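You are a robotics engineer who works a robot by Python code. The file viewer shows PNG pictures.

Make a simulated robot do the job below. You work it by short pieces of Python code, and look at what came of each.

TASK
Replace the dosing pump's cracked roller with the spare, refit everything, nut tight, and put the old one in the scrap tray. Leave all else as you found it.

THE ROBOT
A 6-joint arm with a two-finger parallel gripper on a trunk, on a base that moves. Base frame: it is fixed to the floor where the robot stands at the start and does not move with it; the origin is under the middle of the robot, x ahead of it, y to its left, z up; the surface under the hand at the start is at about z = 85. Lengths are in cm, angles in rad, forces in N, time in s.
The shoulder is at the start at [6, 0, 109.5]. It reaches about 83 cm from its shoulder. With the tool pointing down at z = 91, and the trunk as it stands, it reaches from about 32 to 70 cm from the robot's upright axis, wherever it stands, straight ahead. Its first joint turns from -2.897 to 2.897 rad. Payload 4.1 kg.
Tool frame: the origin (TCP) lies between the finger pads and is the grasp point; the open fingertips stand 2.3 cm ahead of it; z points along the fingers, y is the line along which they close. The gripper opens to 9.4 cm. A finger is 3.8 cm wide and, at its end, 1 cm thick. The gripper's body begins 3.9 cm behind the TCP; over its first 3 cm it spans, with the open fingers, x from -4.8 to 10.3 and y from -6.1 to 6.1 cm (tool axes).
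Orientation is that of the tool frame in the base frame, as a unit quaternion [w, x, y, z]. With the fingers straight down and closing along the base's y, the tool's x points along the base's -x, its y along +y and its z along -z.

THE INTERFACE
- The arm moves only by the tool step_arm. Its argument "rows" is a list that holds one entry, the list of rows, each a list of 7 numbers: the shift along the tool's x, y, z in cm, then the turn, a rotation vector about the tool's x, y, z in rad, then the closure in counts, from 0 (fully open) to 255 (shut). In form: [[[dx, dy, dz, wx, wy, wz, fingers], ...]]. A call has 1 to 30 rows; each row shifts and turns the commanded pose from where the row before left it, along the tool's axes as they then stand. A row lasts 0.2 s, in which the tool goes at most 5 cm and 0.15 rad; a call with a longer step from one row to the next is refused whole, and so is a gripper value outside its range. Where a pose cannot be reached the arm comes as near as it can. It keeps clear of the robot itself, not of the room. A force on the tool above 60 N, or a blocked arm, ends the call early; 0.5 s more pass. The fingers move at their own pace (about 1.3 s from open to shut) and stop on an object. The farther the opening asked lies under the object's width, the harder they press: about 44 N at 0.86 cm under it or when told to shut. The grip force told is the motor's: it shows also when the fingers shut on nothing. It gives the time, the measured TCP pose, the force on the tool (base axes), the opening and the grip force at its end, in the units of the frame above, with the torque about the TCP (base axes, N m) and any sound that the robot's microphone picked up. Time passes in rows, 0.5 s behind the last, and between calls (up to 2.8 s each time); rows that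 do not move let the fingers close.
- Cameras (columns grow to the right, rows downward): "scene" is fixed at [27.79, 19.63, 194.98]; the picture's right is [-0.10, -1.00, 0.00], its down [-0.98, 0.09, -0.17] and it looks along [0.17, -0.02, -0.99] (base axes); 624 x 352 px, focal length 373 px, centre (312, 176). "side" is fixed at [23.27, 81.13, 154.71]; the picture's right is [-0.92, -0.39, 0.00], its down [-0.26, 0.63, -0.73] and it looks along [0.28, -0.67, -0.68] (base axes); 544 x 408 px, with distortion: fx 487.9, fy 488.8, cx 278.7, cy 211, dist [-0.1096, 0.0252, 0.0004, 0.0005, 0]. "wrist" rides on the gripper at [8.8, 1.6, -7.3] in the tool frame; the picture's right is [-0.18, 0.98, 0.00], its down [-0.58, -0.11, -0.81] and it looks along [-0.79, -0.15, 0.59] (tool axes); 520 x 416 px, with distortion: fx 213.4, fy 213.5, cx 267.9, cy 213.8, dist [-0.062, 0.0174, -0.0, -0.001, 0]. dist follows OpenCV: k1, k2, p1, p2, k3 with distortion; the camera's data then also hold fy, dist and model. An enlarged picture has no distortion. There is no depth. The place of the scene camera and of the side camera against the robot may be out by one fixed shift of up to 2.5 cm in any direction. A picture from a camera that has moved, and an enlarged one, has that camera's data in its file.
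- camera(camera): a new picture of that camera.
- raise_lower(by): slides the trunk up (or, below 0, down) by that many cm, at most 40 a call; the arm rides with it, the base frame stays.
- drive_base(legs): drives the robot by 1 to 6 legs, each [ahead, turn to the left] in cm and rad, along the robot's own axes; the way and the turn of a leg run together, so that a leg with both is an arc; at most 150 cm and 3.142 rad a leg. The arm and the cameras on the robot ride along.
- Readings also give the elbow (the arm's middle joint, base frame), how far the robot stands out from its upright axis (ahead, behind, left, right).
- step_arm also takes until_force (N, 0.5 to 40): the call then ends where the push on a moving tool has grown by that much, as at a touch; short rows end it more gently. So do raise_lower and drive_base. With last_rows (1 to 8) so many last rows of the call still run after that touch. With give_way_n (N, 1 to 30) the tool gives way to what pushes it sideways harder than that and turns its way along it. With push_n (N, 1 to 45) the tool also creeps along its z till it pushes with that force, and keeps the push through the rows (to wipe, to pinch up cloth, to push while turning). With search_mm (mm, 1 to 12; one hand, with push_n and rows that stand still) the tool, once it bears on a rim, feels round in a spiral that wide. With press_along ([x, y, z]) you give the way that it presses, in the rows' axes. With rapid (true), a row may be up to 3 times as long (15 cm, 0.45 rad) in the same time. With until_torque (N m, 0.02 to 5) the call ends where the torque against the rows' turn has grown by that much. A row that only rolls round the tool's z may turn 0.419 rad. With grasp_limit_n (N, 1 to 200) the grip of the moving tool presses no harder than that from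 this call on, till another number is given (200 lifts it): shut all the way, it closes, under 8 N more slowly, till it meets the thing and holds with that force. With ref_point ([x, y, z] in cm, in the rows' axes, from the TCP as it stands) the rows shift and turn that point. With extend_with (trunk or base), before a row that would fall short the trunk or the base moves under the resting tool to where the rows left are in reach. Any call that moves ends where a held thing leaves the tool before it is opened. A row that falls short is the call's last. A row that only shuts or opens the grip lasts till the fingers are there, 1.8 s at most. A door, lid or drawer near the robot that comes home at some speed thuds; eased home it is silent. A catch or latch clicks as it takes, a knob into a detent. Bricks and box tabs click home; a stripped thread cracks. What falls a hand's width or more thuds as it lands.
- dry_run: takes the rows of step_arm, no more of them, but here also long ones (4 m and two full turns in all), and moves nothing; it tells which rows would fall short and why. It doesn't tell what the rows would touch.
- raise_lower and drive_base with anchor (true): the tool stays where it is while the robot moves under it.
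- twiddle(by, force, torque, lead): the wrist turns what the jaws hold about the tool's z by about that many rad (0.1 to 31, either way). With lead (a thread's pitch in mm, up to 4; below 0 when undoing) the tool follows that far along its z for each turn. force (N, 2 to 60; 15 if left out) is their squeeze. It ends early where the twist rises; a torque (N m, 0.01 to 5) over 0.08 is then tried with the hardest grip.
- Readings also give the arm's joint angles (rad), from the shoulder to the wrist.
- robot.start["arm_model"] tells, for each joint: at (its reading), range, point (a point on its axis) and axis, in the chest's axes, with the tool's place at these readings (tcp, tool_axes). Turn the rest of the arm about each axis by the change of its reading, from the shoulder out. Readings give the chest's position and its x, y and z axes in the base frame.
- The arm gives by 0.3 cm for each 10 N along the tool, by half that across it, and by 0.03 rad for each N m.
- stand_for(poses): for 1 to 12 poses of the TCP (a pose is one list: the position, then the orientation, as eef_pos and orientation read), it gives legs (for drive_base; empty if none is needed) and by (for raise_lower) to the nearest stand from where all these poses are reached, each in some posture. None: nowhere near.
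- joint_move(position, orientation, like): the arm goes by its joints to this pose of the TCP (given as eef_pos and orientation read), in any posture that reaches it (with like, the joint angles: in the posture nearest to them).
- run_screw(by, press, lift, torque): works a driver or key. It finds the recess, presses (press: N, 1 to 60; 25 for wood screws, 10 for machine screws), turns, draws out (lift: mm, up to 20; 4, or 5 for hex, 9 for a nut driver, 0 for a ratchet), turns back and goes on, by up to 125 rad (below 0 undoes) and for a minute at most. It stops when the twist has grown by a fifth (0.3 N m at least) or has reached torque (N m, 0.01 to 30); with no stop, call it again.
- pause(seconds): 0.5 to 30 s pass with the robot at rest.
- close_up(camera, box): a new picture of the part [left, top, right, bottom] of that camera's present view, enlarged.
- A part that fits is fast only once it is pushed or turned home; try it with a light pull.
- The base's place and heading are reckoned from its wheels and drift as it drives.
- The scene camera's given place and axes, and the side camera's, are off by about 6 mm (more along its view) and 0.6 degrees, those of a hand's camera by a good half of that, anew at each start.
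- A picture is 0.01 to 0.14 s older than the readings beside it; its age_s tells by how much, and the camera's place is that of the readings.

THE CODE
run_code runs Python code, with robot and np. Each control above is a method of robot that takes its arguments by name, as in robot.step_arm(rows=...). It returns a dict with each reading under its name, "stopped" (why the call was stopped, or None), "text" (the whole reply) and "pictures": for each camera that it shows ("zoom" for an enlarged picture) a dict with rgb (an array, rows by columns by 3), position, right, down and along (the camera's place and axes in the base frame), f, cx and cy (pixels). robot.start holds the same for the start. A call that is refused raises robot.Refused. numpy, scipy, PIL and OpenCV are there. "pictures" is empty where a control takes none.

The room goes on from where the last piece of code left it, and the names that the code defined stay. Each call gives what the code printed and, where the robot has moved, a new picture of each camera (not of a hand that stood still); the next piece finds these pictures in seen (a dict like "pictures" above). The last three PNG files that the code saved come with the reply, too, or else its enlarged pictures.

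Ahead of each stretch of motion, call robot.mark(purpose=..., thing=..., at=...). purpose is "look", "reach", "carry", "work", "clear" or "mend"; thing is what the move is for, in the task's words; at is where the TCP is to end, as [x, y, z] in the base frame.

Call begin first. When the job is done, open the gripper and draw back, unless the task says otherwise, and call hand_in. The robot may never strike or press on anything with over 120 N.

Request:
begin()

```text
The code runs in /workdir/runs/start0.
time_s: 0.0
eef_pos: [42.51, -6.51, 121.09]
orientation: [0.0, 0.001, 1.0, 0.0]
wrist_force: [0.5, 0.8, 0.2]
ft_torque: [0.0, 0.0, -0.04]
gripper_width: 9.41
grasp_force: 0.1
joint angles: [0.176, -0.007, 0.0, 1.744, 0.0, 1.405, -0.176]
elbow: [9.44, -0.63, 140.73]
trunk travel left (down, up): [-52.5, 6.5]
robot x, y, heading: [0.15, -0.06, -0.002]
stands out: [47.4, 25.5, 29.7, 26.8]
chest position: [0.03, 0.09, 109.48]
chest axes: [[1.0, 0.0, 0.0], [0.0, 1.0, 0.0], [0.0, 0.0, 1.0]]
at 0 s; pictures: scene, wrist, side
```

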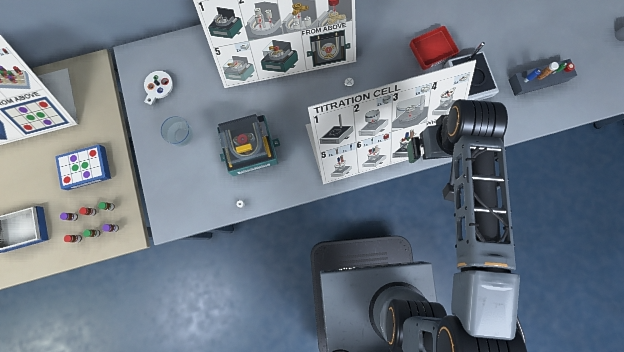

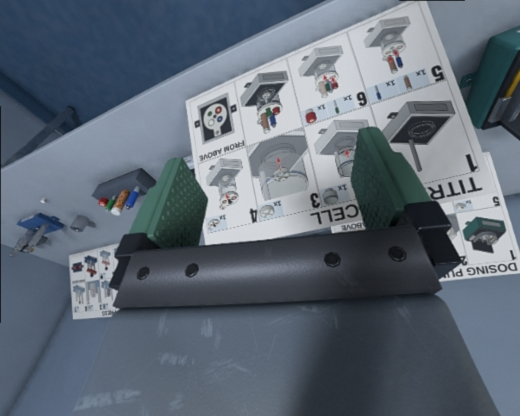

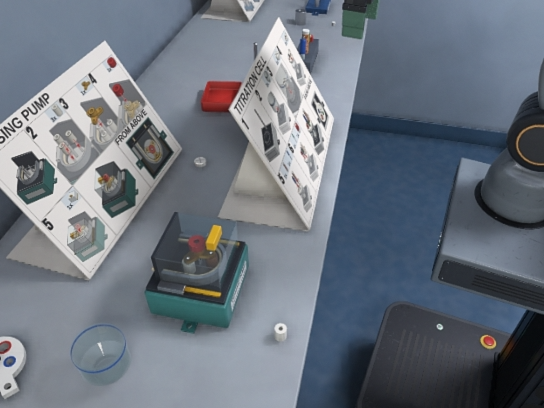

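```python
from PIL import Image
def save(p,name,scale=1):
    im=Image.fromarray(np.asarray(p['rgb']).astype(np.uint8))
    if scale!=1: im=im.resize((int(im.width*scale),int(im.height*scale)),Image.LANCZOS)
    im.save(name)
def cu(cam,box,name):
    r=robot.close_up(camera=cam,box=box)
    p=r['pictures']['zoom']; save(p,name); return p
p=cu('side',[0,30,200,290],'a.png')
print({k:v for k,v in p.items() if k!='rgb'}, p['rgb'].shape)
cu('side',[130,190,270,340],'b.png')
cu('scene',[200,100,300,190],'c.png')
print(robot.start.keys()); print(robot.start['arm_model'])
```

```text
{'position': array([ 23.27,  81.13, 154.71]), 'right': array([-0.9222, -0.3867,  0.    ]), 'down': array([-0.2638,  0.6291, -0.7312]), 'along': array([ 0.2828, -0.6743, -0.6821]), 'f': 733.8, 'cx': 448.0, 'cy': 286.3, 'age_s': 0.098} (410, 544, 3)
dict_keys(['stopped', 'text', 'time_s', 'eef_pos', 'orientation', 'wrist_force', 'ft_torque', 'gripper_width', 'grasp_force', 'joint angles', 'elbow', 'trunk travel left (down, up)', 'robot x, y, heading', 'stands out', 'chest position', 'chest axes', 'pictures', 'arm_model'])
{'at': [0.17628, -0.00768, 0.0, 1.74446, -0.00017, 1.40482, -0.17628], 'range': [[-2.86234, 2.86234], [-1.46608, 2.05949], [0.0, 0.0], [0.03491, 2.56563], [-2.86234, 2.86234], [-2.00713, 2.00713], [-3.00197, 3.00197]], 'point': [[6.0, 0.0, -16.08], [6.0, -0.01, 0.01], [5.93, 0.01, 9.37], [9.33, -0.6, 31.25], [20.39, -2.57, 33.04], [42.63, -6.53, 29.26], [42.63, -6.53, 22.26]], 'axis': [[0.0, 0.0, -1.0], [0.1754, 0.9845, 0.0], [0.0, 0.0, 0.0], [0.1754, 0.9845, 0.0], [0.971, -0.173, -0.1652], [0.1754, 0.9845, 0.0], [0.0, 0.0, -1.0]], 'slides': [False, False, False, False, False, False, False], 'tcp': [42.63, -6.53, 11.56], 'tool_axes': [[-1.0, 0.0, 0.0], [0.0, 1.0, 0.0], [0.0, 0.0,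 -1.0]]}
at 0 s; pictures: a.png, b.png, c.png
```

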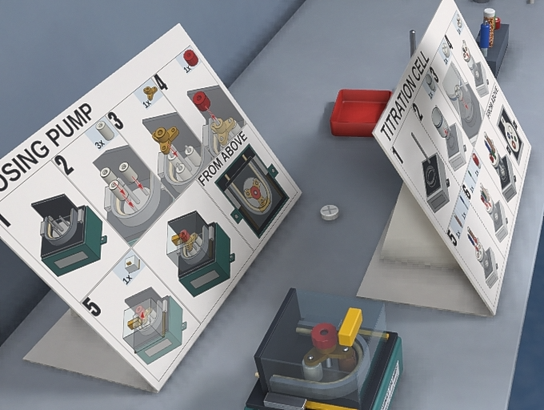

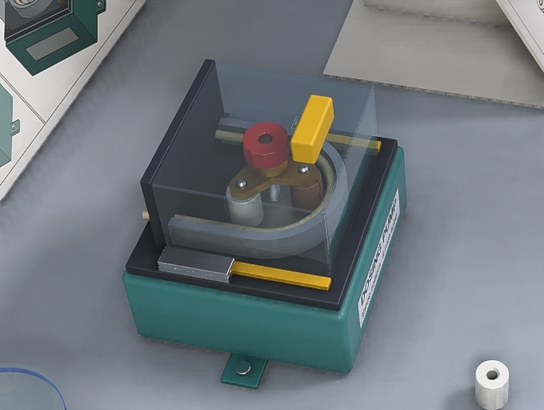

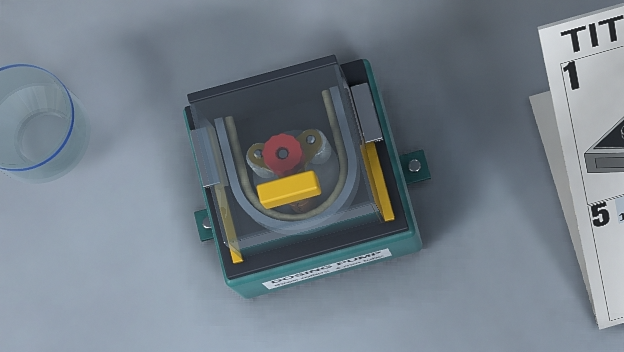

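```python
cu('scene',[190,0,370,95],'a.png')
cu('side',[0,130,130,280],'b.png')
cu('side',[45,45,185,185],'c.png')
```

```text
at 0 s; pictures: a.png, b.png, c.png
```

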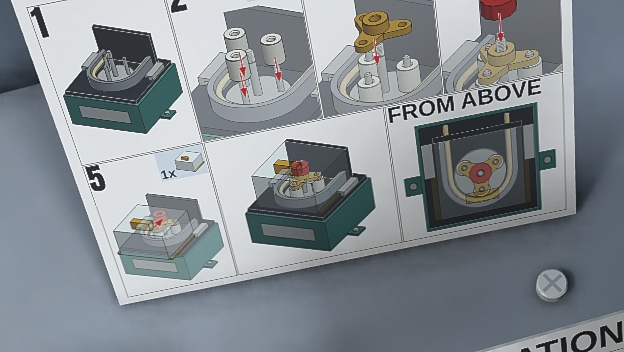

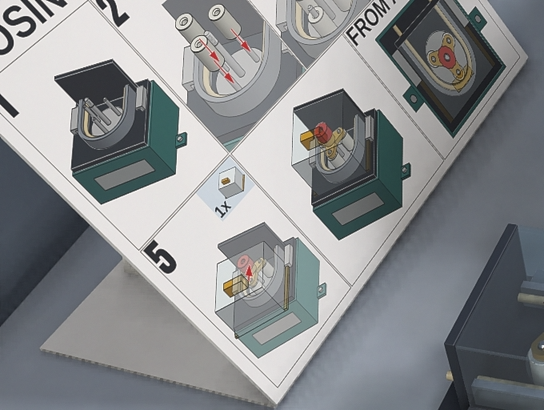

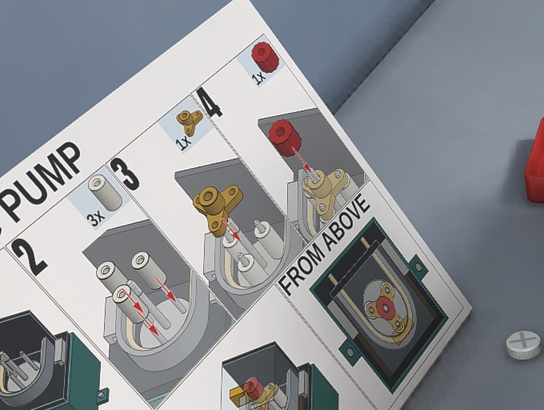

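```python
cu('scene',[215,40,275,88],'a.png')
cu('side',[35,190,115,270],'b.png')
cu('scene',[215,110,285,180],'c.png')
```

```text
at 0 s; pictures: a.png, b.png, c.png
```

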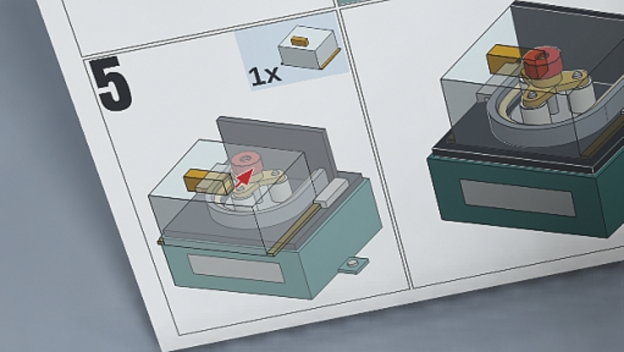

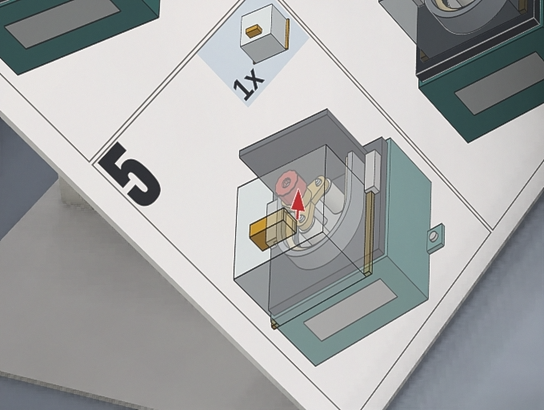

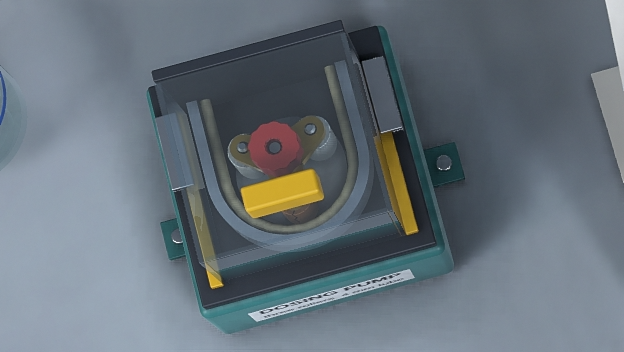

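```python
cu('side',[150,205,250,305],'a.png')
cu('side',[235,300,325,368],'b.png')
cu('scene',[330,10,500,110],'c.png')
```

```text
at 0 s; pictures: a.png, b.png, c.png
```

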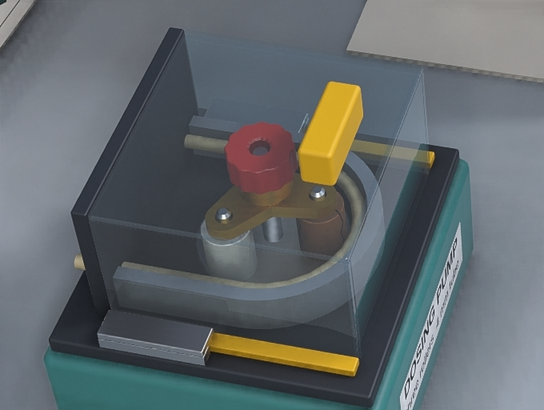

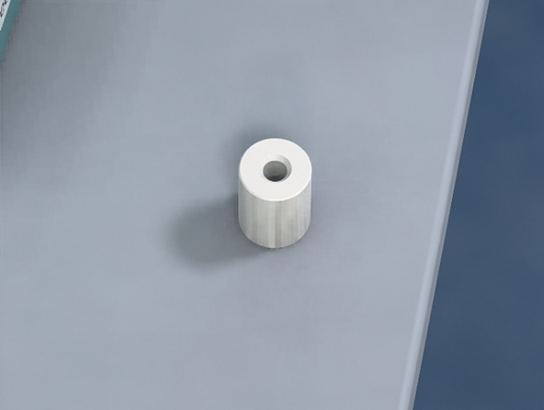

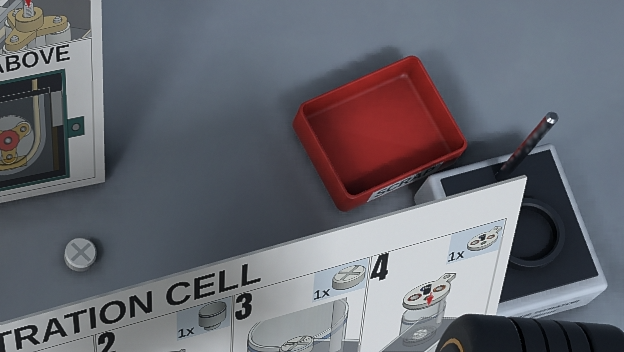

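```python
import cv2
from scipy.spatial.transform import Rotation as Rot
np.set_printoptions(precision=3,suppress=True)
def ray(p,u,v):
    if 'dist' in p and p['dist'] is not None:
        K=np.array([[p['f'],0,p['cx']],[0,p.get('fy',p['f']),p['cy']],[0,0,1.]])
        x,y=cv2.undistortPoints(np.array([[[u,v]]],float),K,np.array(p['dist'],float))[0,0]
    else:
        x=(u-p['cx'])/p['f']; y=(v-p['cy'])/p['f']
    d=np.array(p['along'])+x*np.array(p['right'])+y*np.array(p['down'])
    return np.array(p['position'],float), d/np.linalg.norm(d)
def atz(p,u,v,z):
    o,d=ray(p,u,v); return o+d*(z-o[2])/d[2]
def tri(*obs):
    A=np.zeros((3,3));b=np.zeros(3);rs=[]
    for p,u,v in obs:
        o,d=ray(p,u,v); M=np.eye(3)-np.outer(d,d); A+=M;b+=M@o; rs.append((o,M))
    X=np.linalg.solve(A,b)
    return X,[float(np.linalg.norm(M@(X-o))) for o,M in rs]
def proj(p,X):
    X=np.array(X,float)-p['position']
    x=X@p['right']/(X@p['along']); y=X@p['down']/(X@p['along'])
    if 'dist' in p and p['dist'] is not None:
        k1,k2,p1,p2,k3=p['dist']; r2=x*x+y*y; k=1+k1*r2+k2*r2*r2+k3*r2**3
        x,y=x*k+2*p1*x*y+p2*(r2+2*x*x), y*k+p1*(r2+2*y*y)+2*p2*x*y
    return np.array([p['cx']+p['f']*x,p['cy']+p.get('fy',p['f'])*y]).T
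S1=cu('scene',[195,113,299,172],'a.png')
D1=cu('side',[150,205,250,305],'b.png')
save(S1,'a.png',2);save(D1,'b.png',2)
for p in (S1,D1,robot.start['pictures']['wrist'],robot.start['pictures']['side'],robot.start['pictures']['scene']): print({k:v for k,v in p.items() if k!='rgb'})
```

```text
{'position': array([ 27.79,  19.63, 194.98]), 'right': array([-0.096, -0.995,  0.   ]), 'down': array([-0.981,  0.094, -0.169]), 'along': array([ 0.168, -0.016, -0.986]), 'f': 2225.9, 'cx': 699.8, 'cy': 375.9, 'age_s': 0.066}
{'position': array([ 23.27,  81.13, 154.71]), 'right': array([-0.922, -0.387,  0.   ]), 'down': array([-0.264,  0.629, -0.731]), 'along': array([ 0.283, -0.674, -0.682]), 'f': 1979.8, 'cx': 594.5, 'cy': 24.5, 'age_s': 0.098}
{'position': array([ 33.83,  -4.77, 128.32]), 'right': array([0.183, 0.983, 0.001]), 'down': array([ 0.581, -0.109,  0.807]), 'along': array([ 0.793, -0.147, -0.591]), 'f': 213.4, 'cx': 267.9, 'cy': 213.8, 'fy': 213.5, 'dist': array([-0.062,  0.017, -0.   , -0.001,  0.   ]), 'model': 'radial', 'age_s': 0.02}
{'position': array([ 23.27,  81.13, 154.71]), 'right': array([-0.922, -0.387,  0.   ]), 'down': array([-0.264,  0.629, -0.731]), 'along': array([ 0.283, -0.674, -0.682]), 'f': 487.9, 'cx': 278.7, 'cy': 211.0, 'fy': 488.8, 'dist': array([-0.11 ,  0.025,  0.   ,  0.001,  0.   ]), 'model': 'radial', 'age_s': 0.098}
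{'position': array([ 27.79,  19.63, 194.98]), 'right': array([-0.096, -0.995,  0.   ]), 'down': array([-0.981,  0.094, -0.169]), 'along': array([ 0.168, -0.016, -0.986]), 'f': 373.1, 'cx': 312.0, 'cy': 176.0, 'age_s': 0.066}
at 0 s; pictures: a.png, b.png
```

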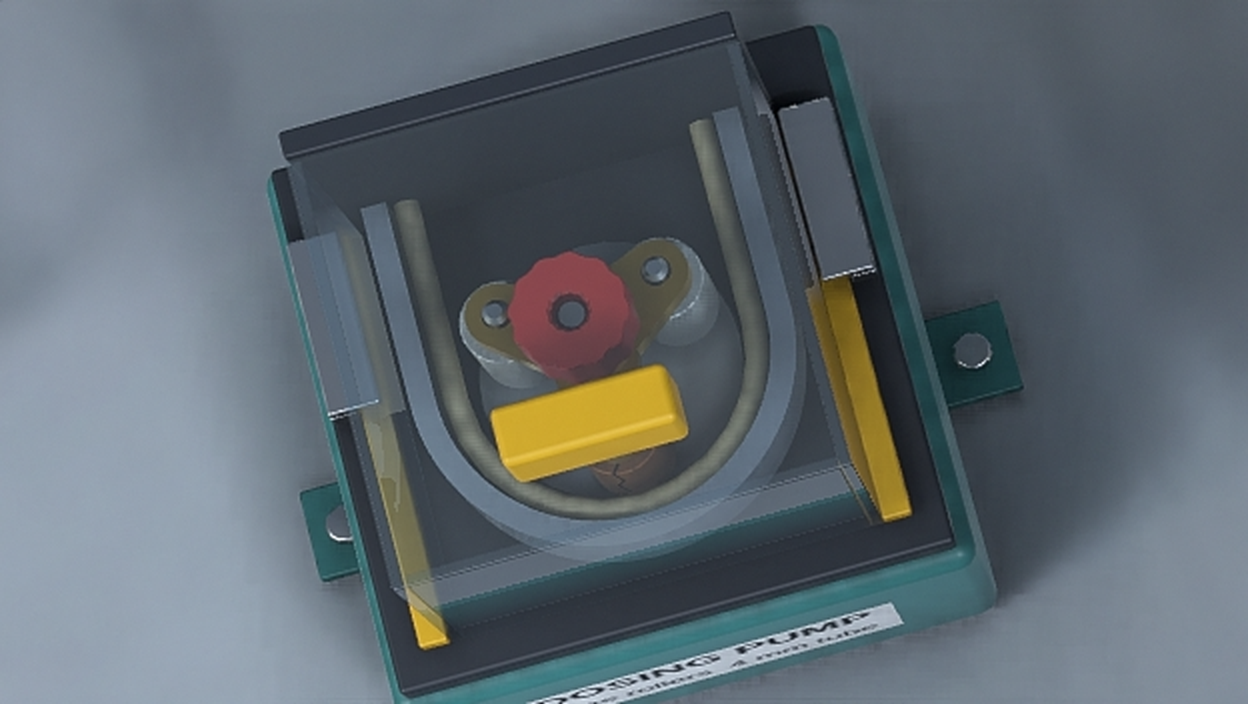

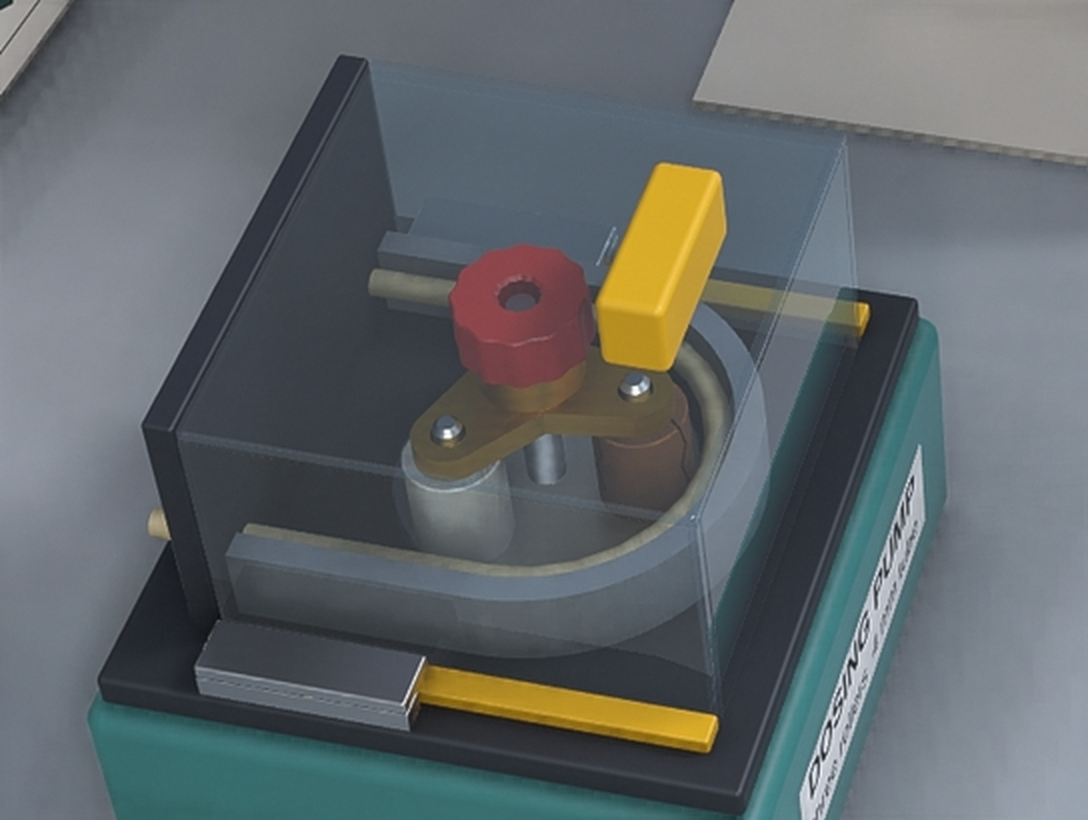

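```python
pts={'nut':((569,312),(520,292)),'pinL':((494,313),(446,427)),'wallBL':((279,132),(143,427)),'wallBR':((729,12),(340,55)),
'covFL':((394,590),(695,517)),'covFR':((845,462),(845,138)),'hBL':((492,410),(598,303)),'hBR':((663,365),(660,163)),'hFR':((675,412),(722,170)),'hFL':((503,460),(665,315)),
'flL':((417,643),(712,740)),'flR':((911,512),(868,305)),'deckFL':((402,692),(742,797)),'deckFR':((950,538),(917,298)),'deckBL':((273,170),(100,680)),
'railL_F':((328,413),(408,700)),'railL_B':((287,241),(195,667))}
P={}
for k,(a,b) in pts.items():
    X,e=tri((S1,a[0]/2-.25,a[1]/2-.25),(D1,b[0]/2-.25,b[1]/2-.25)); P[k]=X; print(k,X,np.round(e,2))
S2=cu('scene',[188,174,292,233],'a.png')
D2=cu('side',[235,300,325,368],'b.png')
W0=robot.start['pictures']['wrist']
cu('wrist',[400,0,520,140],'c.png');
```

```text
nut [56.549 35.902 97.081] [0.21 0.21]
pinL [57.336 38.003 94.872] [0.21 0.21]
wallBL [61.25  42.134 97.477] [0.17 0.17]
wallBR [63.161 31.744 97.574] [0.25 0.25]
covFL [50.349 40.107 97.589] [0.18 0.18]
covFR [52.311 29.857 97.56 ] [0.17 0.17]
hBL [53.771 37.347 99.335] [0.15 0.15]
hBR [54.457 33.523 99.349] [0.18 0.18]
hFR [53.266 33.295 99.432] [0.11 0.11]
hFL [52.524 37.143 99.35 ] [0.06 0.06]
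flL [50.262 40.835 91.735] [0.07 0.07]
flR [52.49  29.021 91.626] [0.23 0.23]
deckFL [49.305 41.408 91.077] [0.12 0.12]
deckFR [51.791 28.158 91.313] [0.18 0.18]
deckBL [62.515 43.814 91.031] [0.17 0.17]
railL_F [55.991 42.55  92.156] [0.13 0.13]
railL_B [60.399 43.353 91.955] [0.16 0.16]
at 0 s; pictures: a.png, b.png, c.png
```

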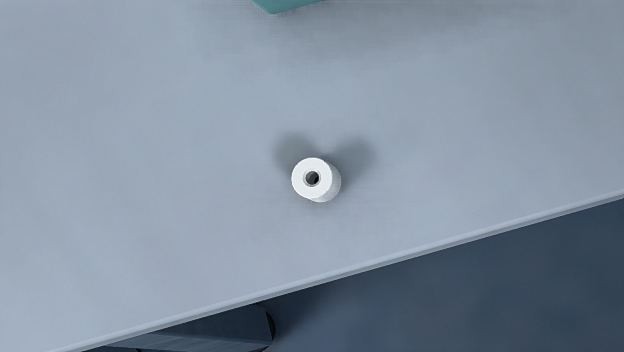

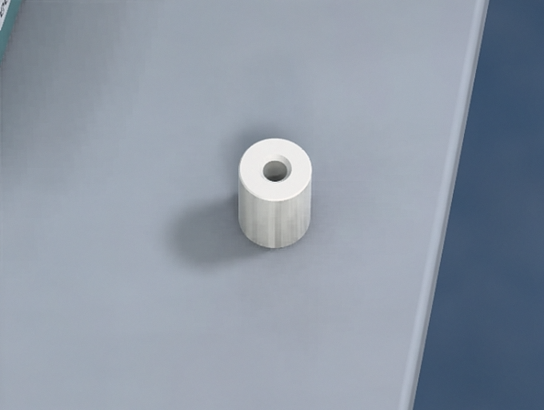

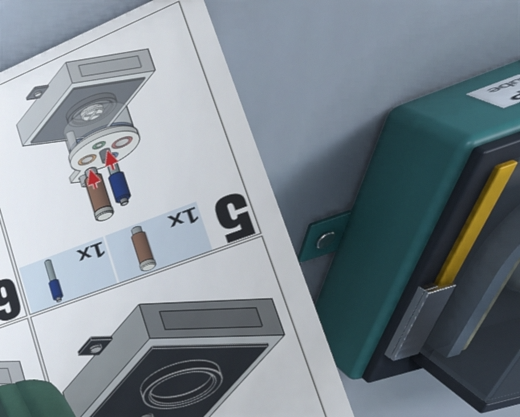

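```python
Wz=robot.close_up(camera='wrist',box=[400,0,520,140])['pictures']['zoom']
X,e=tri((S2,312,178),(D2,275,168)); print('spare top',X,e); P['spare']=X
S0=robot.start['pictures']['scene'];D0=robot.start['pictures']['side']
save(S0,'a.png',2.5);save(D0,'b.png',2.5);save(W0,'c.png',2.5)
for k in ('flR','deckFR','wallBR'): print(k,proj(Wz,P[k]))
```

```text
spare top [40.222 39.536 86.605] [0.16872664318744515, 0.16872664318745365]
flR [425.496 206.061]
deckFR [412.332 192.091]
wallBR [414.922 435.135]
at 0 s; pictures: a.png, b.png, c.png
```

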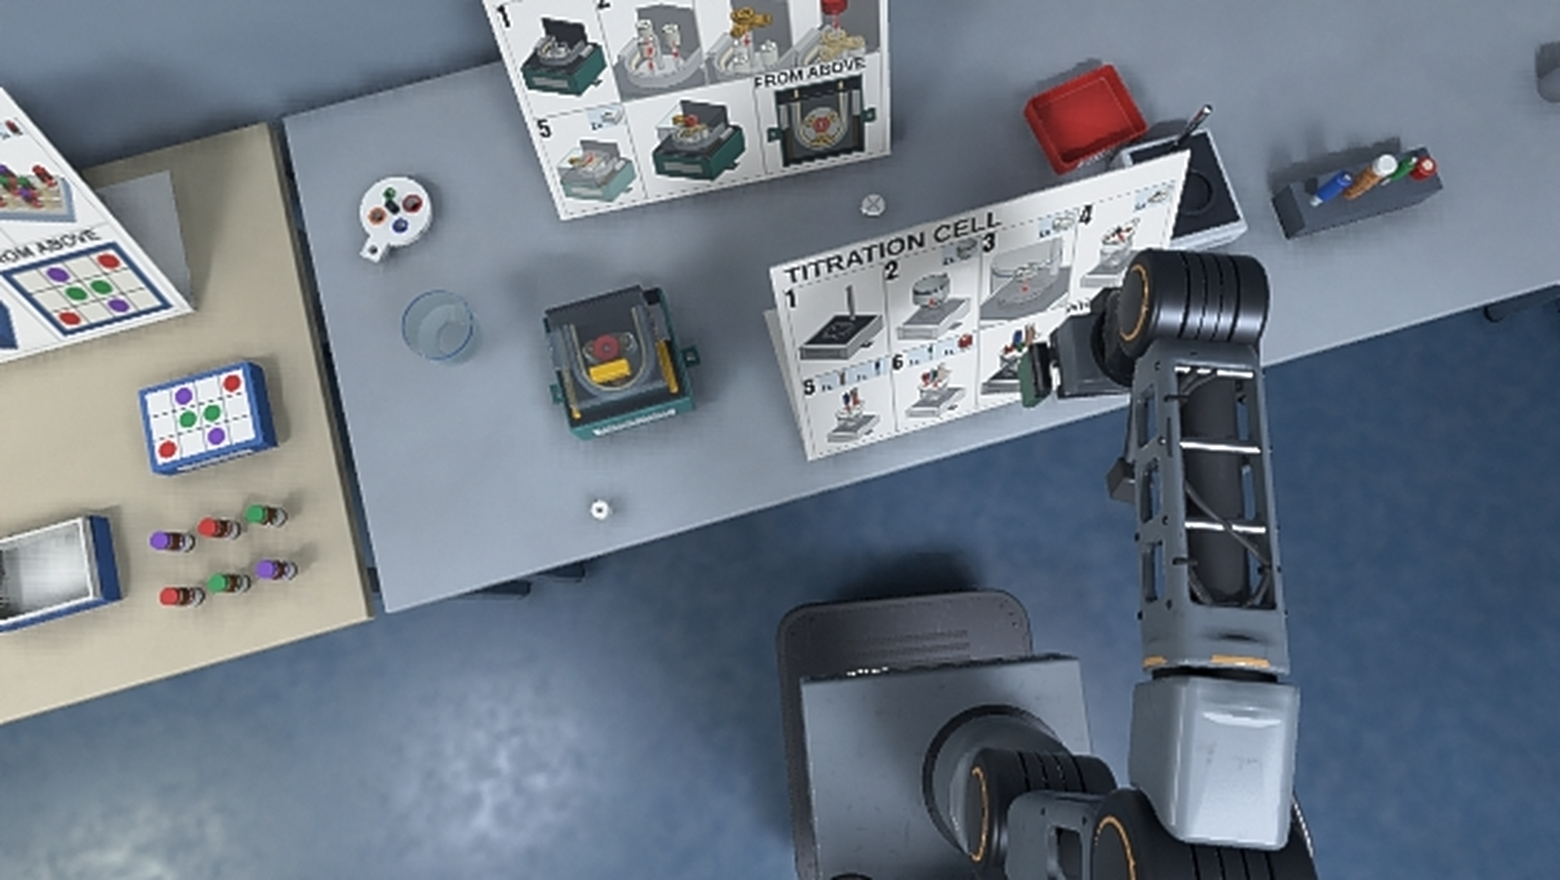

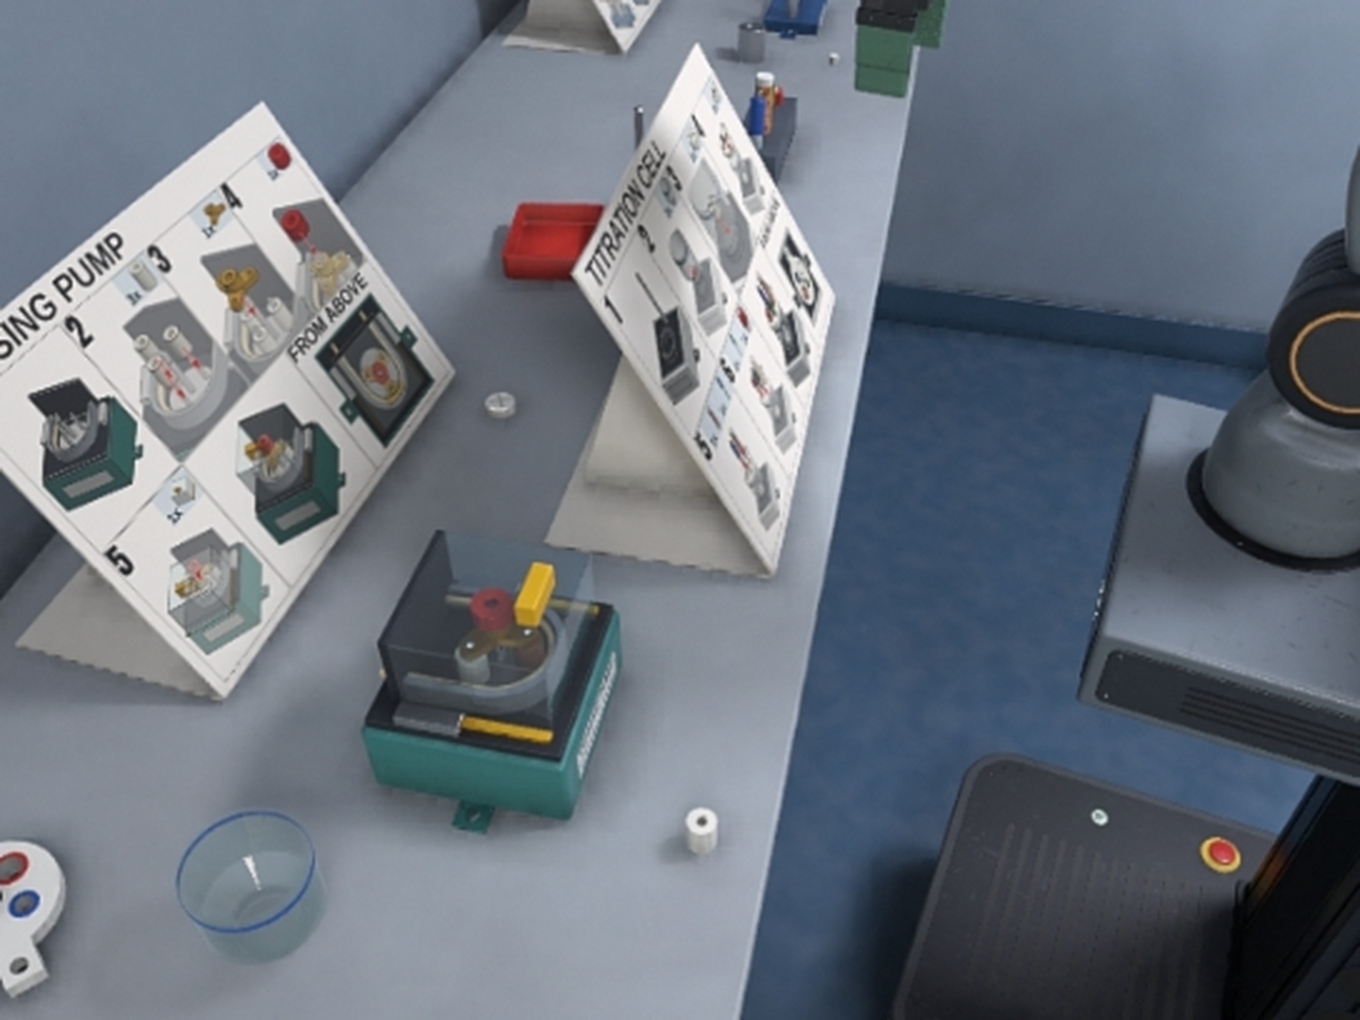

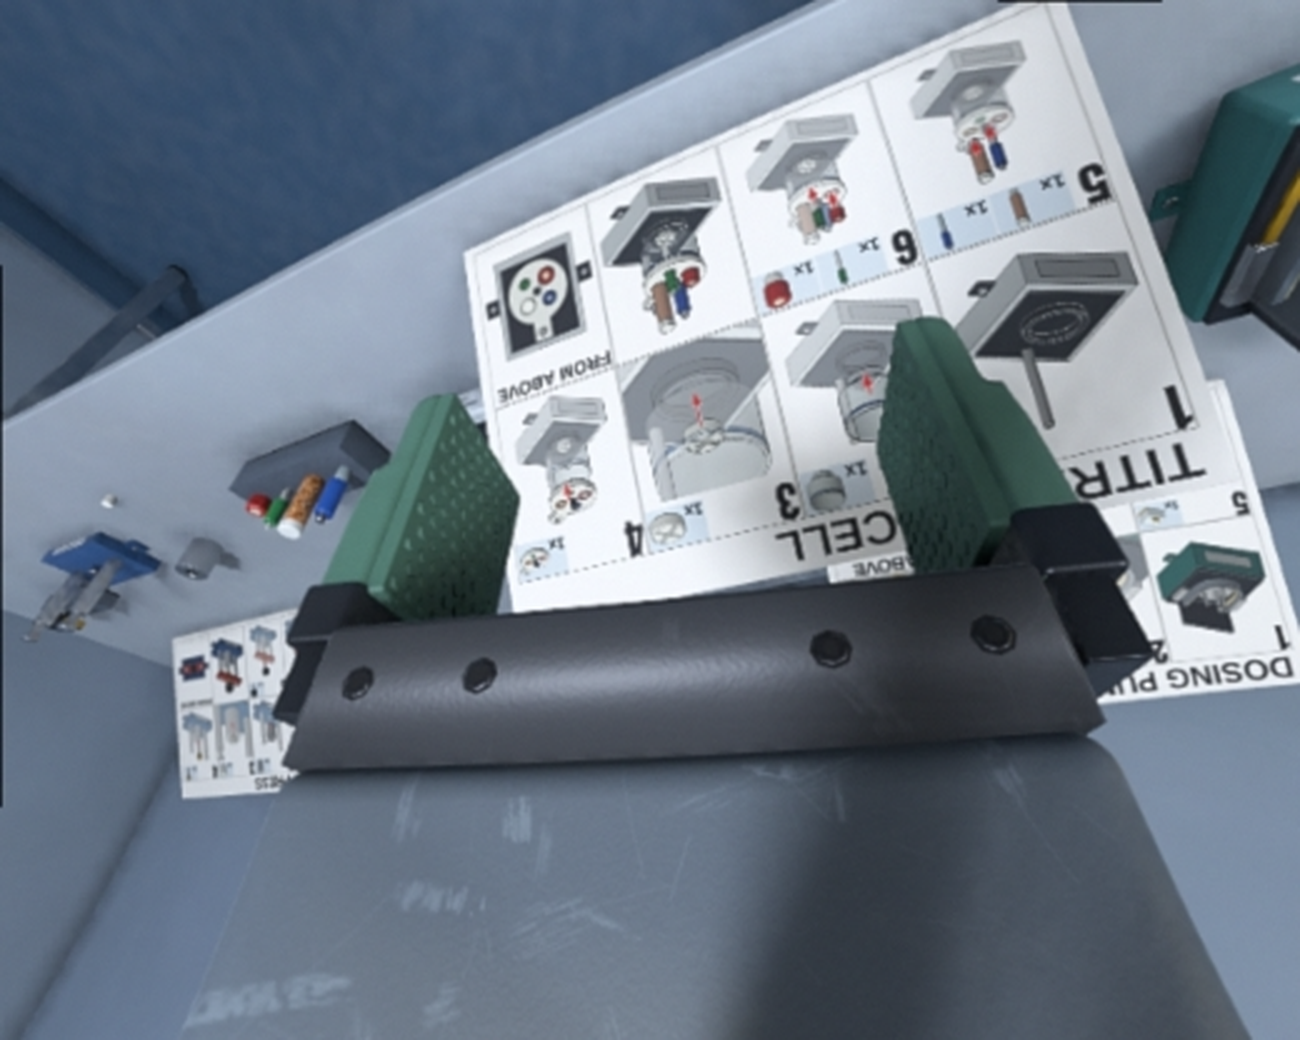

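```python
from scipy.optimize import least_squares
def s25(a): return ((a[0]+.5)/2.5-.5,(a[1]+.5)/2.5-.5)
Q={}
for k,a,b in [('tTL',(770,268),(572,273)),('tBL',(810,459),(775,573)),('tTR',(1190,151),(697,45)),('dBL',(562,220),(224,696)),('dBR',(889,155),(454,372)),('white',(1384,165),(765,78)),('stir',(872,203),(500,401)),('glass',(437,325),(247,871)),('rod',(1208,108),(638,108)),('trayBL',(1023,105),(503,258)),('trayBR',(1112,63),(519,203)),('tfoot',(765,311),(547,542))]:
    X,e=tri((S0,*s25(a)),(D0,*s25(b))); Q[k]=X; print(k,X,np.round(e,2))
obs=[(Q['tTL'],W0,s25((1232,482))),(Q['dBL'],W0,s25((1224,380))),(Q['white'],W0,s25((290,532))),(P['flR'],Wz,(503,162)),(P['deckFR'],Wz,(483,146)),(Q['tBL']+Q['tTR']-Q['tTL'],W0,s25((464,251)))]
def res(s):
    r=[]
    for X,p,uv in obs:
        o,d=ray(p,*uv); v=X+s-o; r+=list(v-d*(v@d))
    return np.array(r)
f=least_squares(res,np.zeros(3)); print(f.x, res(f.x).reshape(-1,3))
G1=cu('scene',[385,115,489,174],'a.png'); save(G1,'a.png',2)
G2=cu('side',[310,0,400,68],'b.png'); save(G2,'b.png',2)
save(Wz,'c.png',2)
T=np.array(robot.start['eef_pos'])
for sx in(-1,1):
  for y in (4.7,5.7):
    X=T+[sx*1.9,y,-2.3]; print(X,proj(G1,X-f.x)*2,proj(G2,X-f.x)*2)
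```

```text
tTL [ 58.88   17.751 110.988] [0.24 0.24]
tBL [44.179 14.603 84.937] [0.2 0.2]
tTR [ 66.997 -23.838 110.758] [0.34 0.34]
dBL [77.313 42.487 84.829] [0.33 0.33]
dBR [82.164  0.866 85.011] [0.52 0.52]
white [ 70.321 -53.29   95.706] [0.52 0.52]
stir [75.552  3.73  85.47 ] [0.31 0.31]
glass [62.936 56.26  90.88 ] [0.1 0.1]
rod [ 77.481 -32.753  98.996] [0.52 0.52]
trayBL [ 85.977 -16.091  87.574] [0.56 0.56]
trayBR [ 90.84  -28.231  87.109] [0.56 0.56]
tfoot [63.046 18.253 84.634] [0.19 0.19]
[-1.519  2.027  0.355] [[-0.192  0.283  0.135]
 [ 0.106 -0.214 -0.143]
 [-0.192  0.017 -0.236]
 [ 0.133 -0.062  0.001]
 [ 0.152  0.119  0.18 ]
 [-0.007 -0.143  0.064]]
[ 40.61  -1.81 118.79] [383.457 535.09 ] [637.314 434.409]
[ 40.61  -0.81 118.79] [327.061 540.423] [620.264 458.828]
[ 44.41  -1.81 118.79] [352.801 326.19 ] [406.343 396.272]
[ 44.41  -0.81 118.79] [296.854 331.438] [387.727 420.099]
at 0 s; pictures: a.png, b.png, c.png
```

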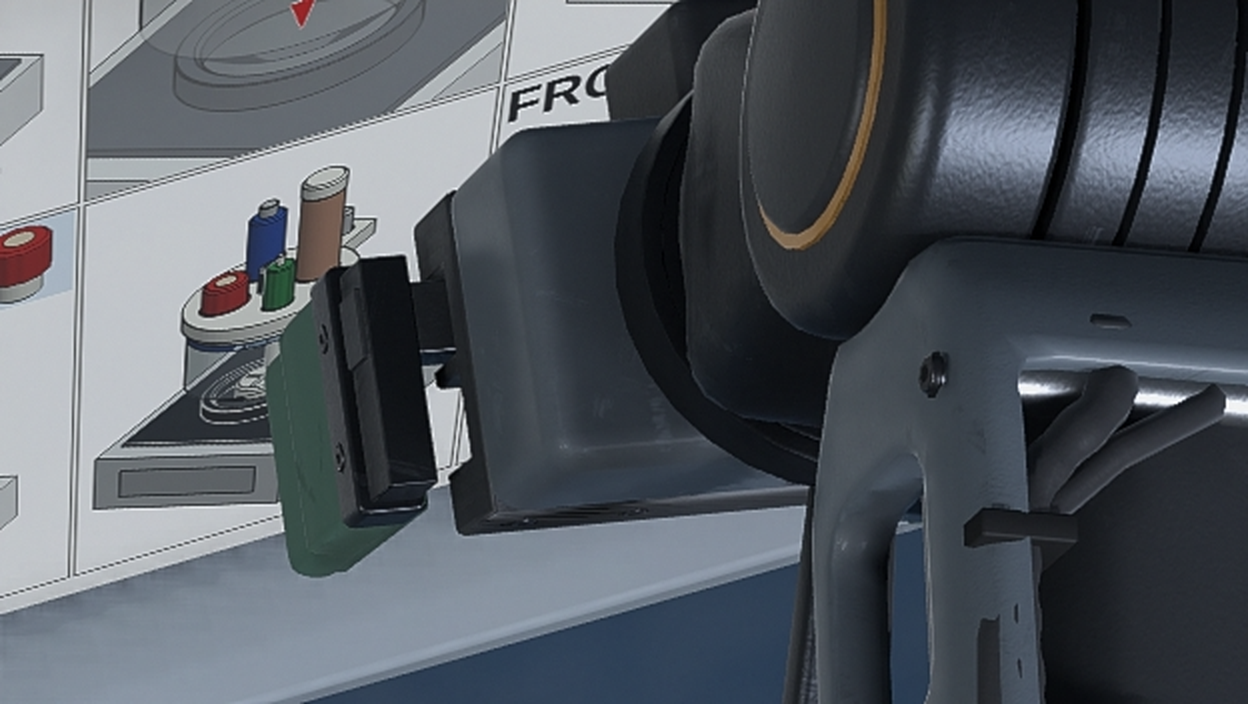

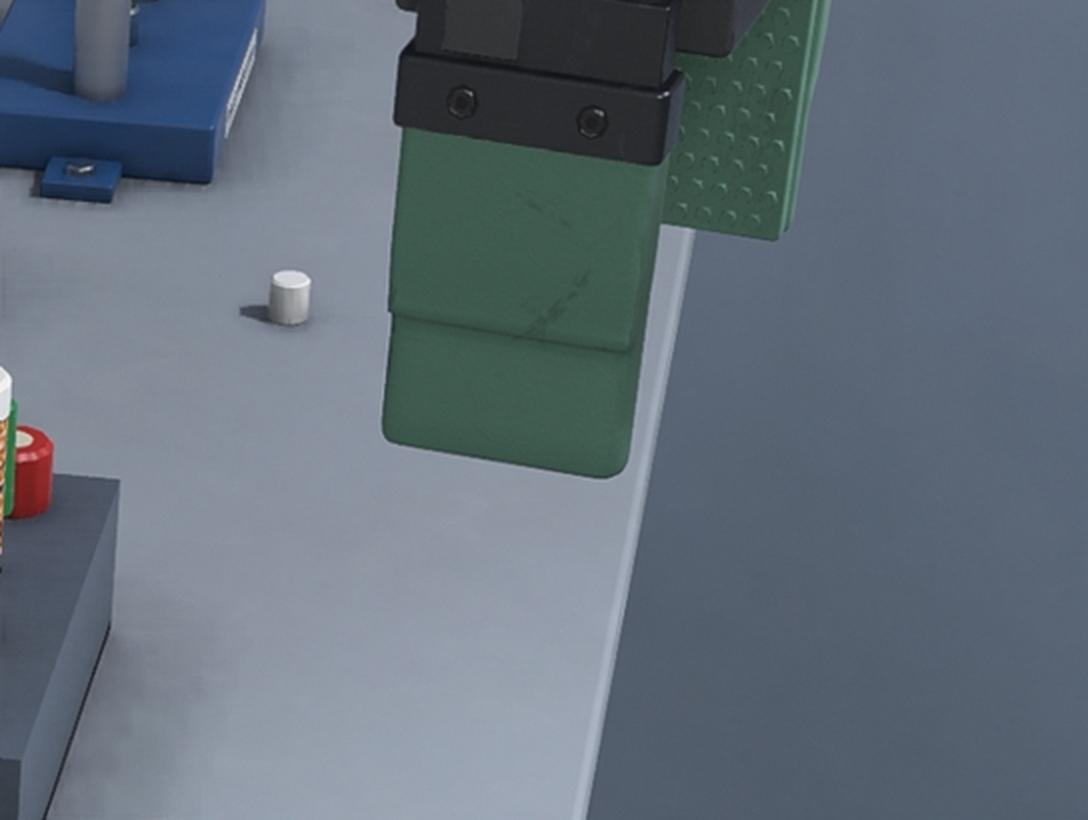

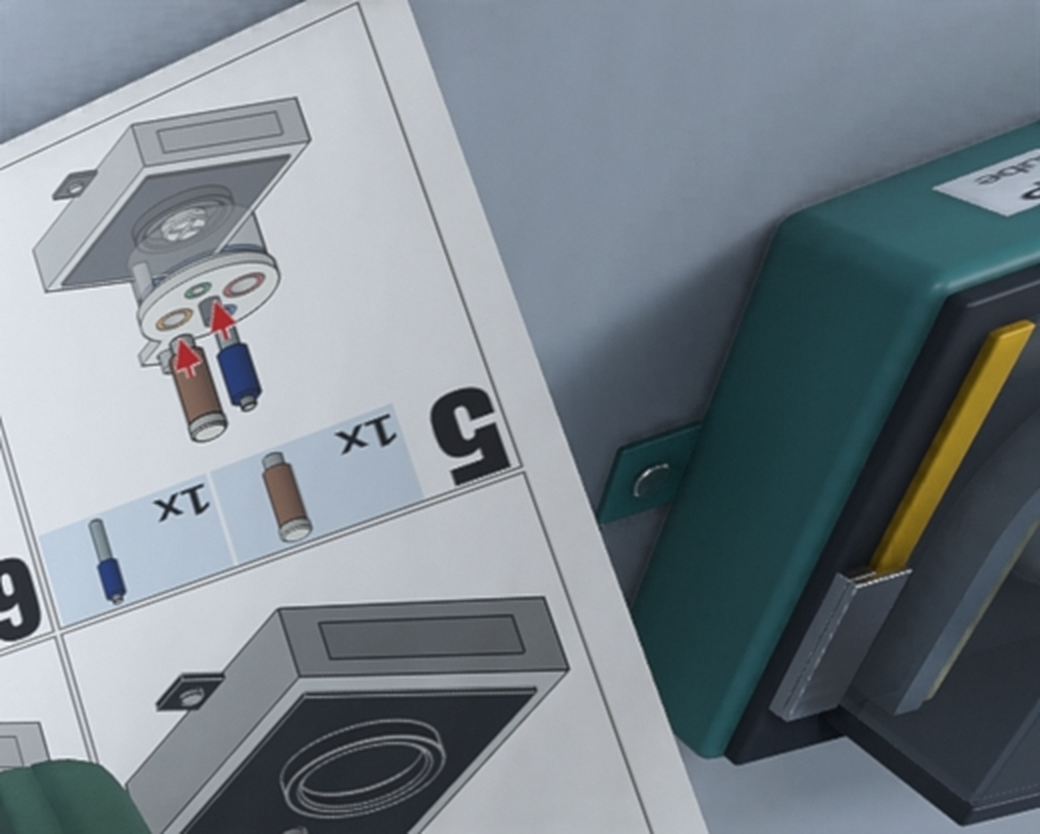

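```python
SH=np.array([-1.4,1.9,0.35])
for k,a,b in [('chestFL',(803,680),(1100,640)),('chestFR',(1080,657),(1155,395)),('baseFL',(790,612),(975,765))]:
    X,e=tri((S0,*s25(a)),(D0,*s25(b))); Q[k]=X; print(k,X+SH,np.round(e,2))
ang=np.radians(10.6); n=np.array([np.cos(ang),np.sin(ang),0]); t=np.array([-np.sin(ang),np.cos(ang),0]); Z=np.array([0,0,1.])
def nt(X): return np.array([X@n,X@t,X[2]])
for uv in [(386,612),(700,528),(1100,423),(1555,283)]:
    X=atz(S0,*s25(uv),84.6)+SH; print('edge',X,nt(X))
for uv in [(1023,105),(1112,63),(1148,127),(1058,174)]:
    X=atz(S0,*s25(uv),87.4)+SH; print('tray',X,nt(X))
for k in Q: print(k,nt(Q[k]+SH))
for k in P: print(k,nt(P[k]+SH))
o,d=ray(D0,*s25((1080,700))); X=Q['chestFL']; s=((X-o)[:2]@d[:2])/(d[:2]@d[:2]); print('chest bottom',o+s*d+SH)
cu('side',[340,130,544,408],'a.png'); cu('scene',[120,170,460,352],'b.png'); cu('wrist',[0,0,260,208],'c.png');
```

```text
chestFL [17.679 19.954 91.601] [0.01 0.01]
chestFR [17.524 -9.954 92.4  ] [0.23 0.23]
baseFL [24.285 20.478 74.39 ] [0.51 0.51]
edge [29.441 67.402 84.95 ] [41.337 60.836 84.95 ]
edge [35.672 30.227 84.95 ] [40.623 23.149 84.95 ]
edge [ 43.645 -18.756  84.95 ] [ 39.449 -26.465  84.95 ]
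edge [ 55.694 -77.447  84.95 ] [ 40.497 -86.371  84.95 ]
tray [ 84.074 -14.359  87.75 ] [ 79.998 -29.58   87.75 ]
tray [ 88.66  -26.292  87.75 ] [ 82.311 -42.152  87.75 ]
tray [ 79.661 -29.395  87.75 ] [ 72.894 -43.547  87.75 ]
tray [ 74.566 -17.367  87.75 ] [ 70.099 -30.787  87.75 ]
tTL [ 60.114   8.742 111.338]
tBL [45.085  8.352 85.287]
tTR [ 60.442 -33.63  111.108]
dBL [82.783 29.665 85.179]
dBR [ 79.895 -12.138  85.361]
white [ 58.292 -63.191  96.056]
stir [73.922 -8.107 85.82 ]
glass [71.185 45.848 91.23 ]
rod [ 69.107 -44.322  99.346]
trayBL [ 80.524 -29.507  87.924]
trayBR [ 83.07  -42.335  87.459]
tfoot [64.301  8.47  84.984]
chestFL [21.048 16.361 91.601]
chestFR [ 15.394 -13.008  92.4  ]
baseFL [27.637 15.661 74.39 ]
nut [61.161 27.012 97.431]
pinL [62.321 28.933 95.222]
wallBL [66.929 32.273 97.827]
wallBR [66.896 21.709 97.924]
covFL [55.841 32.286 97.939]
covFR [55.884 21.85  97.91 ]
hBL [58.697 28.944 99.685]
hBR [58.667 25.058 99.699]
hFR [57.455 25.054 99.782]
hFL [57.434 28.973 99.7  ]
flL [55.889 33.018 92.085]
flR [55.907 20.995 91.976]
deckFL [55.054 33.757 91.427]
deckFR [55.061 20.276 91.663]
deckBL [68.481 33.692 91.381]
railL_F [61.836 33.65  92.506]
railL_B [66.316 33.628 92.305]
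spare [45.781 33.588 86.955]
chest bottom [17.634 19.957 84.984]
at 0 s; pictures: a.png, b.png, c.png
```

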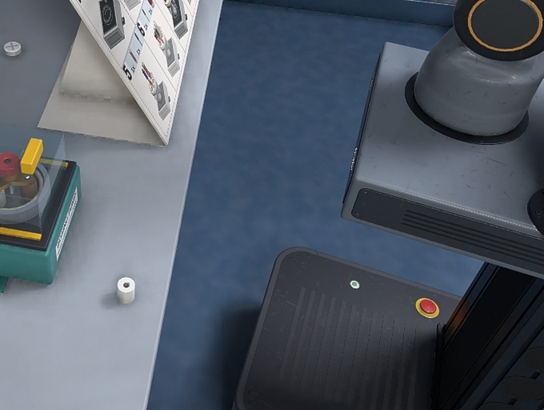

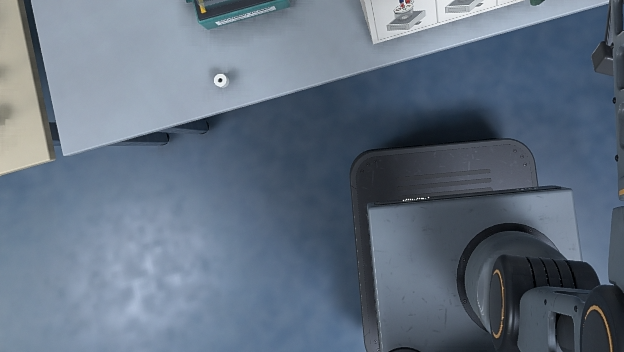

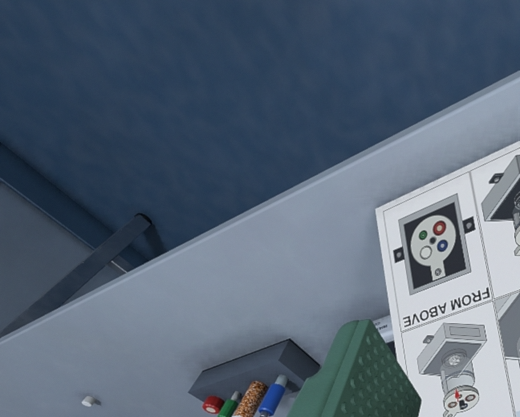

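```python
X,e=tri((S0,*s25((1015,598))),(D0,*s25((985,760)))); print('baseFR',X+SH,e)
def roll(legs,N=1):
    x=y=h=0.; out=[]
    for L,a in legs:
        for i in range(50):
            h+=a/100; x+=L/50*np.cos(h); y+=L/50*np.sin(h); h+=a/100; out.append((x,y,h))
    return np.array(out)
goal=21.0*n-10*t
f=least_squares(lambda v:(roll([(v[0],v[1]),(v[0],v[2])])[-1]-[goal[0],goal[1],0.15])*[1,1,20],[12,-.6,.8]); print(f.x)
legs=[[f.x[0],f.x[1]],[f.x[0],f.x[2]]]
tr=roll(legs)
for nm,c in [('chestFL',(17.6,20)),('chestFR',(17.6,-10)),('baseFL',(24,24)),('baseFR',(24,-24)),('hand',(42.5,-6.5))]:
    xy=np.stack([tr[:,0]+c[0]*np.cos(tr[:,2])-c[1]*np.sin(tr[:,2]),tr[:,1]+c[0]*np.sin(tr[:,2])+c[1]*np.cos(tr[:,2])],1); print(nm,(xy@n[:2]).max(),xy[-1]@n[:2],xy[-1]@t[:2])
print(robot.start['text'])
cu('scene',[400,90,560,300],'a.png');
```

```text
baseFR [ 23.312 -21.     22.725] [0.6304373246703672, 0.6304373246703716]
[11.86  -0.594  0.744]
chestFL 39.61783781224221 39.28917312825912 9.371787379706687
chestFR 38.23924055884089 38.23924055884089 -20.609834350941487
baseFL 46.87138154866892 45.825243440053164 13.145351328983889
baseFR 44.14535132898399 44.145351328983985 -34.82524344005319
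hand 63.24647872837766 63.24647872837766 -17.983422514982998
time_s: 0.0
eef_pos: [42.51, -6.51, 121.09]
orientation: [0.0, 0.001, 1.0, 0.0]
wrist_force: [0.5, 0.8, 0.2]
ft_torque: [0.0, 0.0, -0.04]
gripper_width: 9.41
grasp_force: 0.1
joint angles: [0.176, -0.007, 0.0, 1.744, 0.0, 1.405, -0.176]
elbow: [9.44, -0.63, 140.73]
trunk travel left (down, up): [-52.5, 6.5]
robot x, y, heading: [0.15, -0.06, -0.002]
stands out: [47.4, 25.5, 29.7, 26.8]
chest position: [0.03, 0.09, 109.48]
chest axes: [[1.0, 0.0, 0.0], [0.0, 1.0, 0.0], [0.0, 0.0, 1.0]]
at 0 s; pictures: a.png
```

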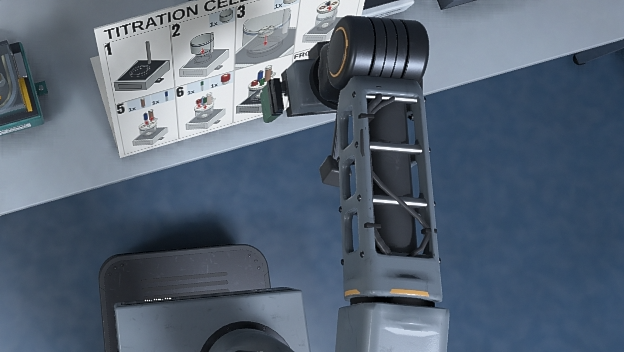

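```python
def W(a,b,z): return a*n+b*t+z*Z
robot.mark(purpose='reach',thing='dosing pump (stand from which pump and scrap tray are both in reach)',at=list(map(float,W(63.2,-18,127))))
r=robot.raise_lower(by=6.0); print(r['text'])
r=robot.drive_base(legs=[[11.8,-0.594],[11.8,0.744]]); print(r['text']); last=r
```

```text
time_s: 1.3
eef_pos: [42.67, -6.37, 126.9]
orientation: [0.0, 0.001, 1.0, 0.0]
wrist_force: [-0.4, -0.7, -0.5]
ft_torque: [0.02, 0.01, 0.0]
gripper_width: 9.41
grasp_force: 0.0
joint angles: [0.175, -0.009, 0.0, 1.747, 0.0, 1.403, -0.175]
elbow: [9.19, -0.78, 146.64]
trunk travel left (down, up): [-58.5, 0.5]
robot x, y, heading: [0.15, -0.06, -0.002]
stands out: [47.4, 25.5, 29.7, 26.8]
chest position: [0.07, 0.13, 115.53]
chest axes: [[1.0, 0.0, 0.0], [0.0, 1.0, -0.0001], [0.0, 0.0001, 1.0]]
time_s: 5.5
eef_pos: [65.56, -6.68, 127.02]
orientation: [0.0, -0.069, 0.998, -0.001]
wrist_force: [0.4, 0.3, 0.1]
ft_torque: [-0.02, 0.0, -0.01]
gripper_width: 9.41
grasp_force: 0.0
joint angles: [0.176, -0.009, 0.0, 1.744, 0.0, 1.407, -0.176]
elbow: [31.87, -5.53, 146.57]
trunk travel left (down, up): [-58.5, 0.5]
robot x, y, heading: [22.35, -5.67, 0.135]
stands out: [47.4, 26.4, 29.7, 26.8]
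chest position: [22.43, -5.96, 115.42]
chest axes: [[0.9908, 0.1356, -0.0002], [-0.1356, 0.9908, 0.0], [0.0002, 0.0001, 1.0]]
at 5 s; pictures: scene, wrist, side
```

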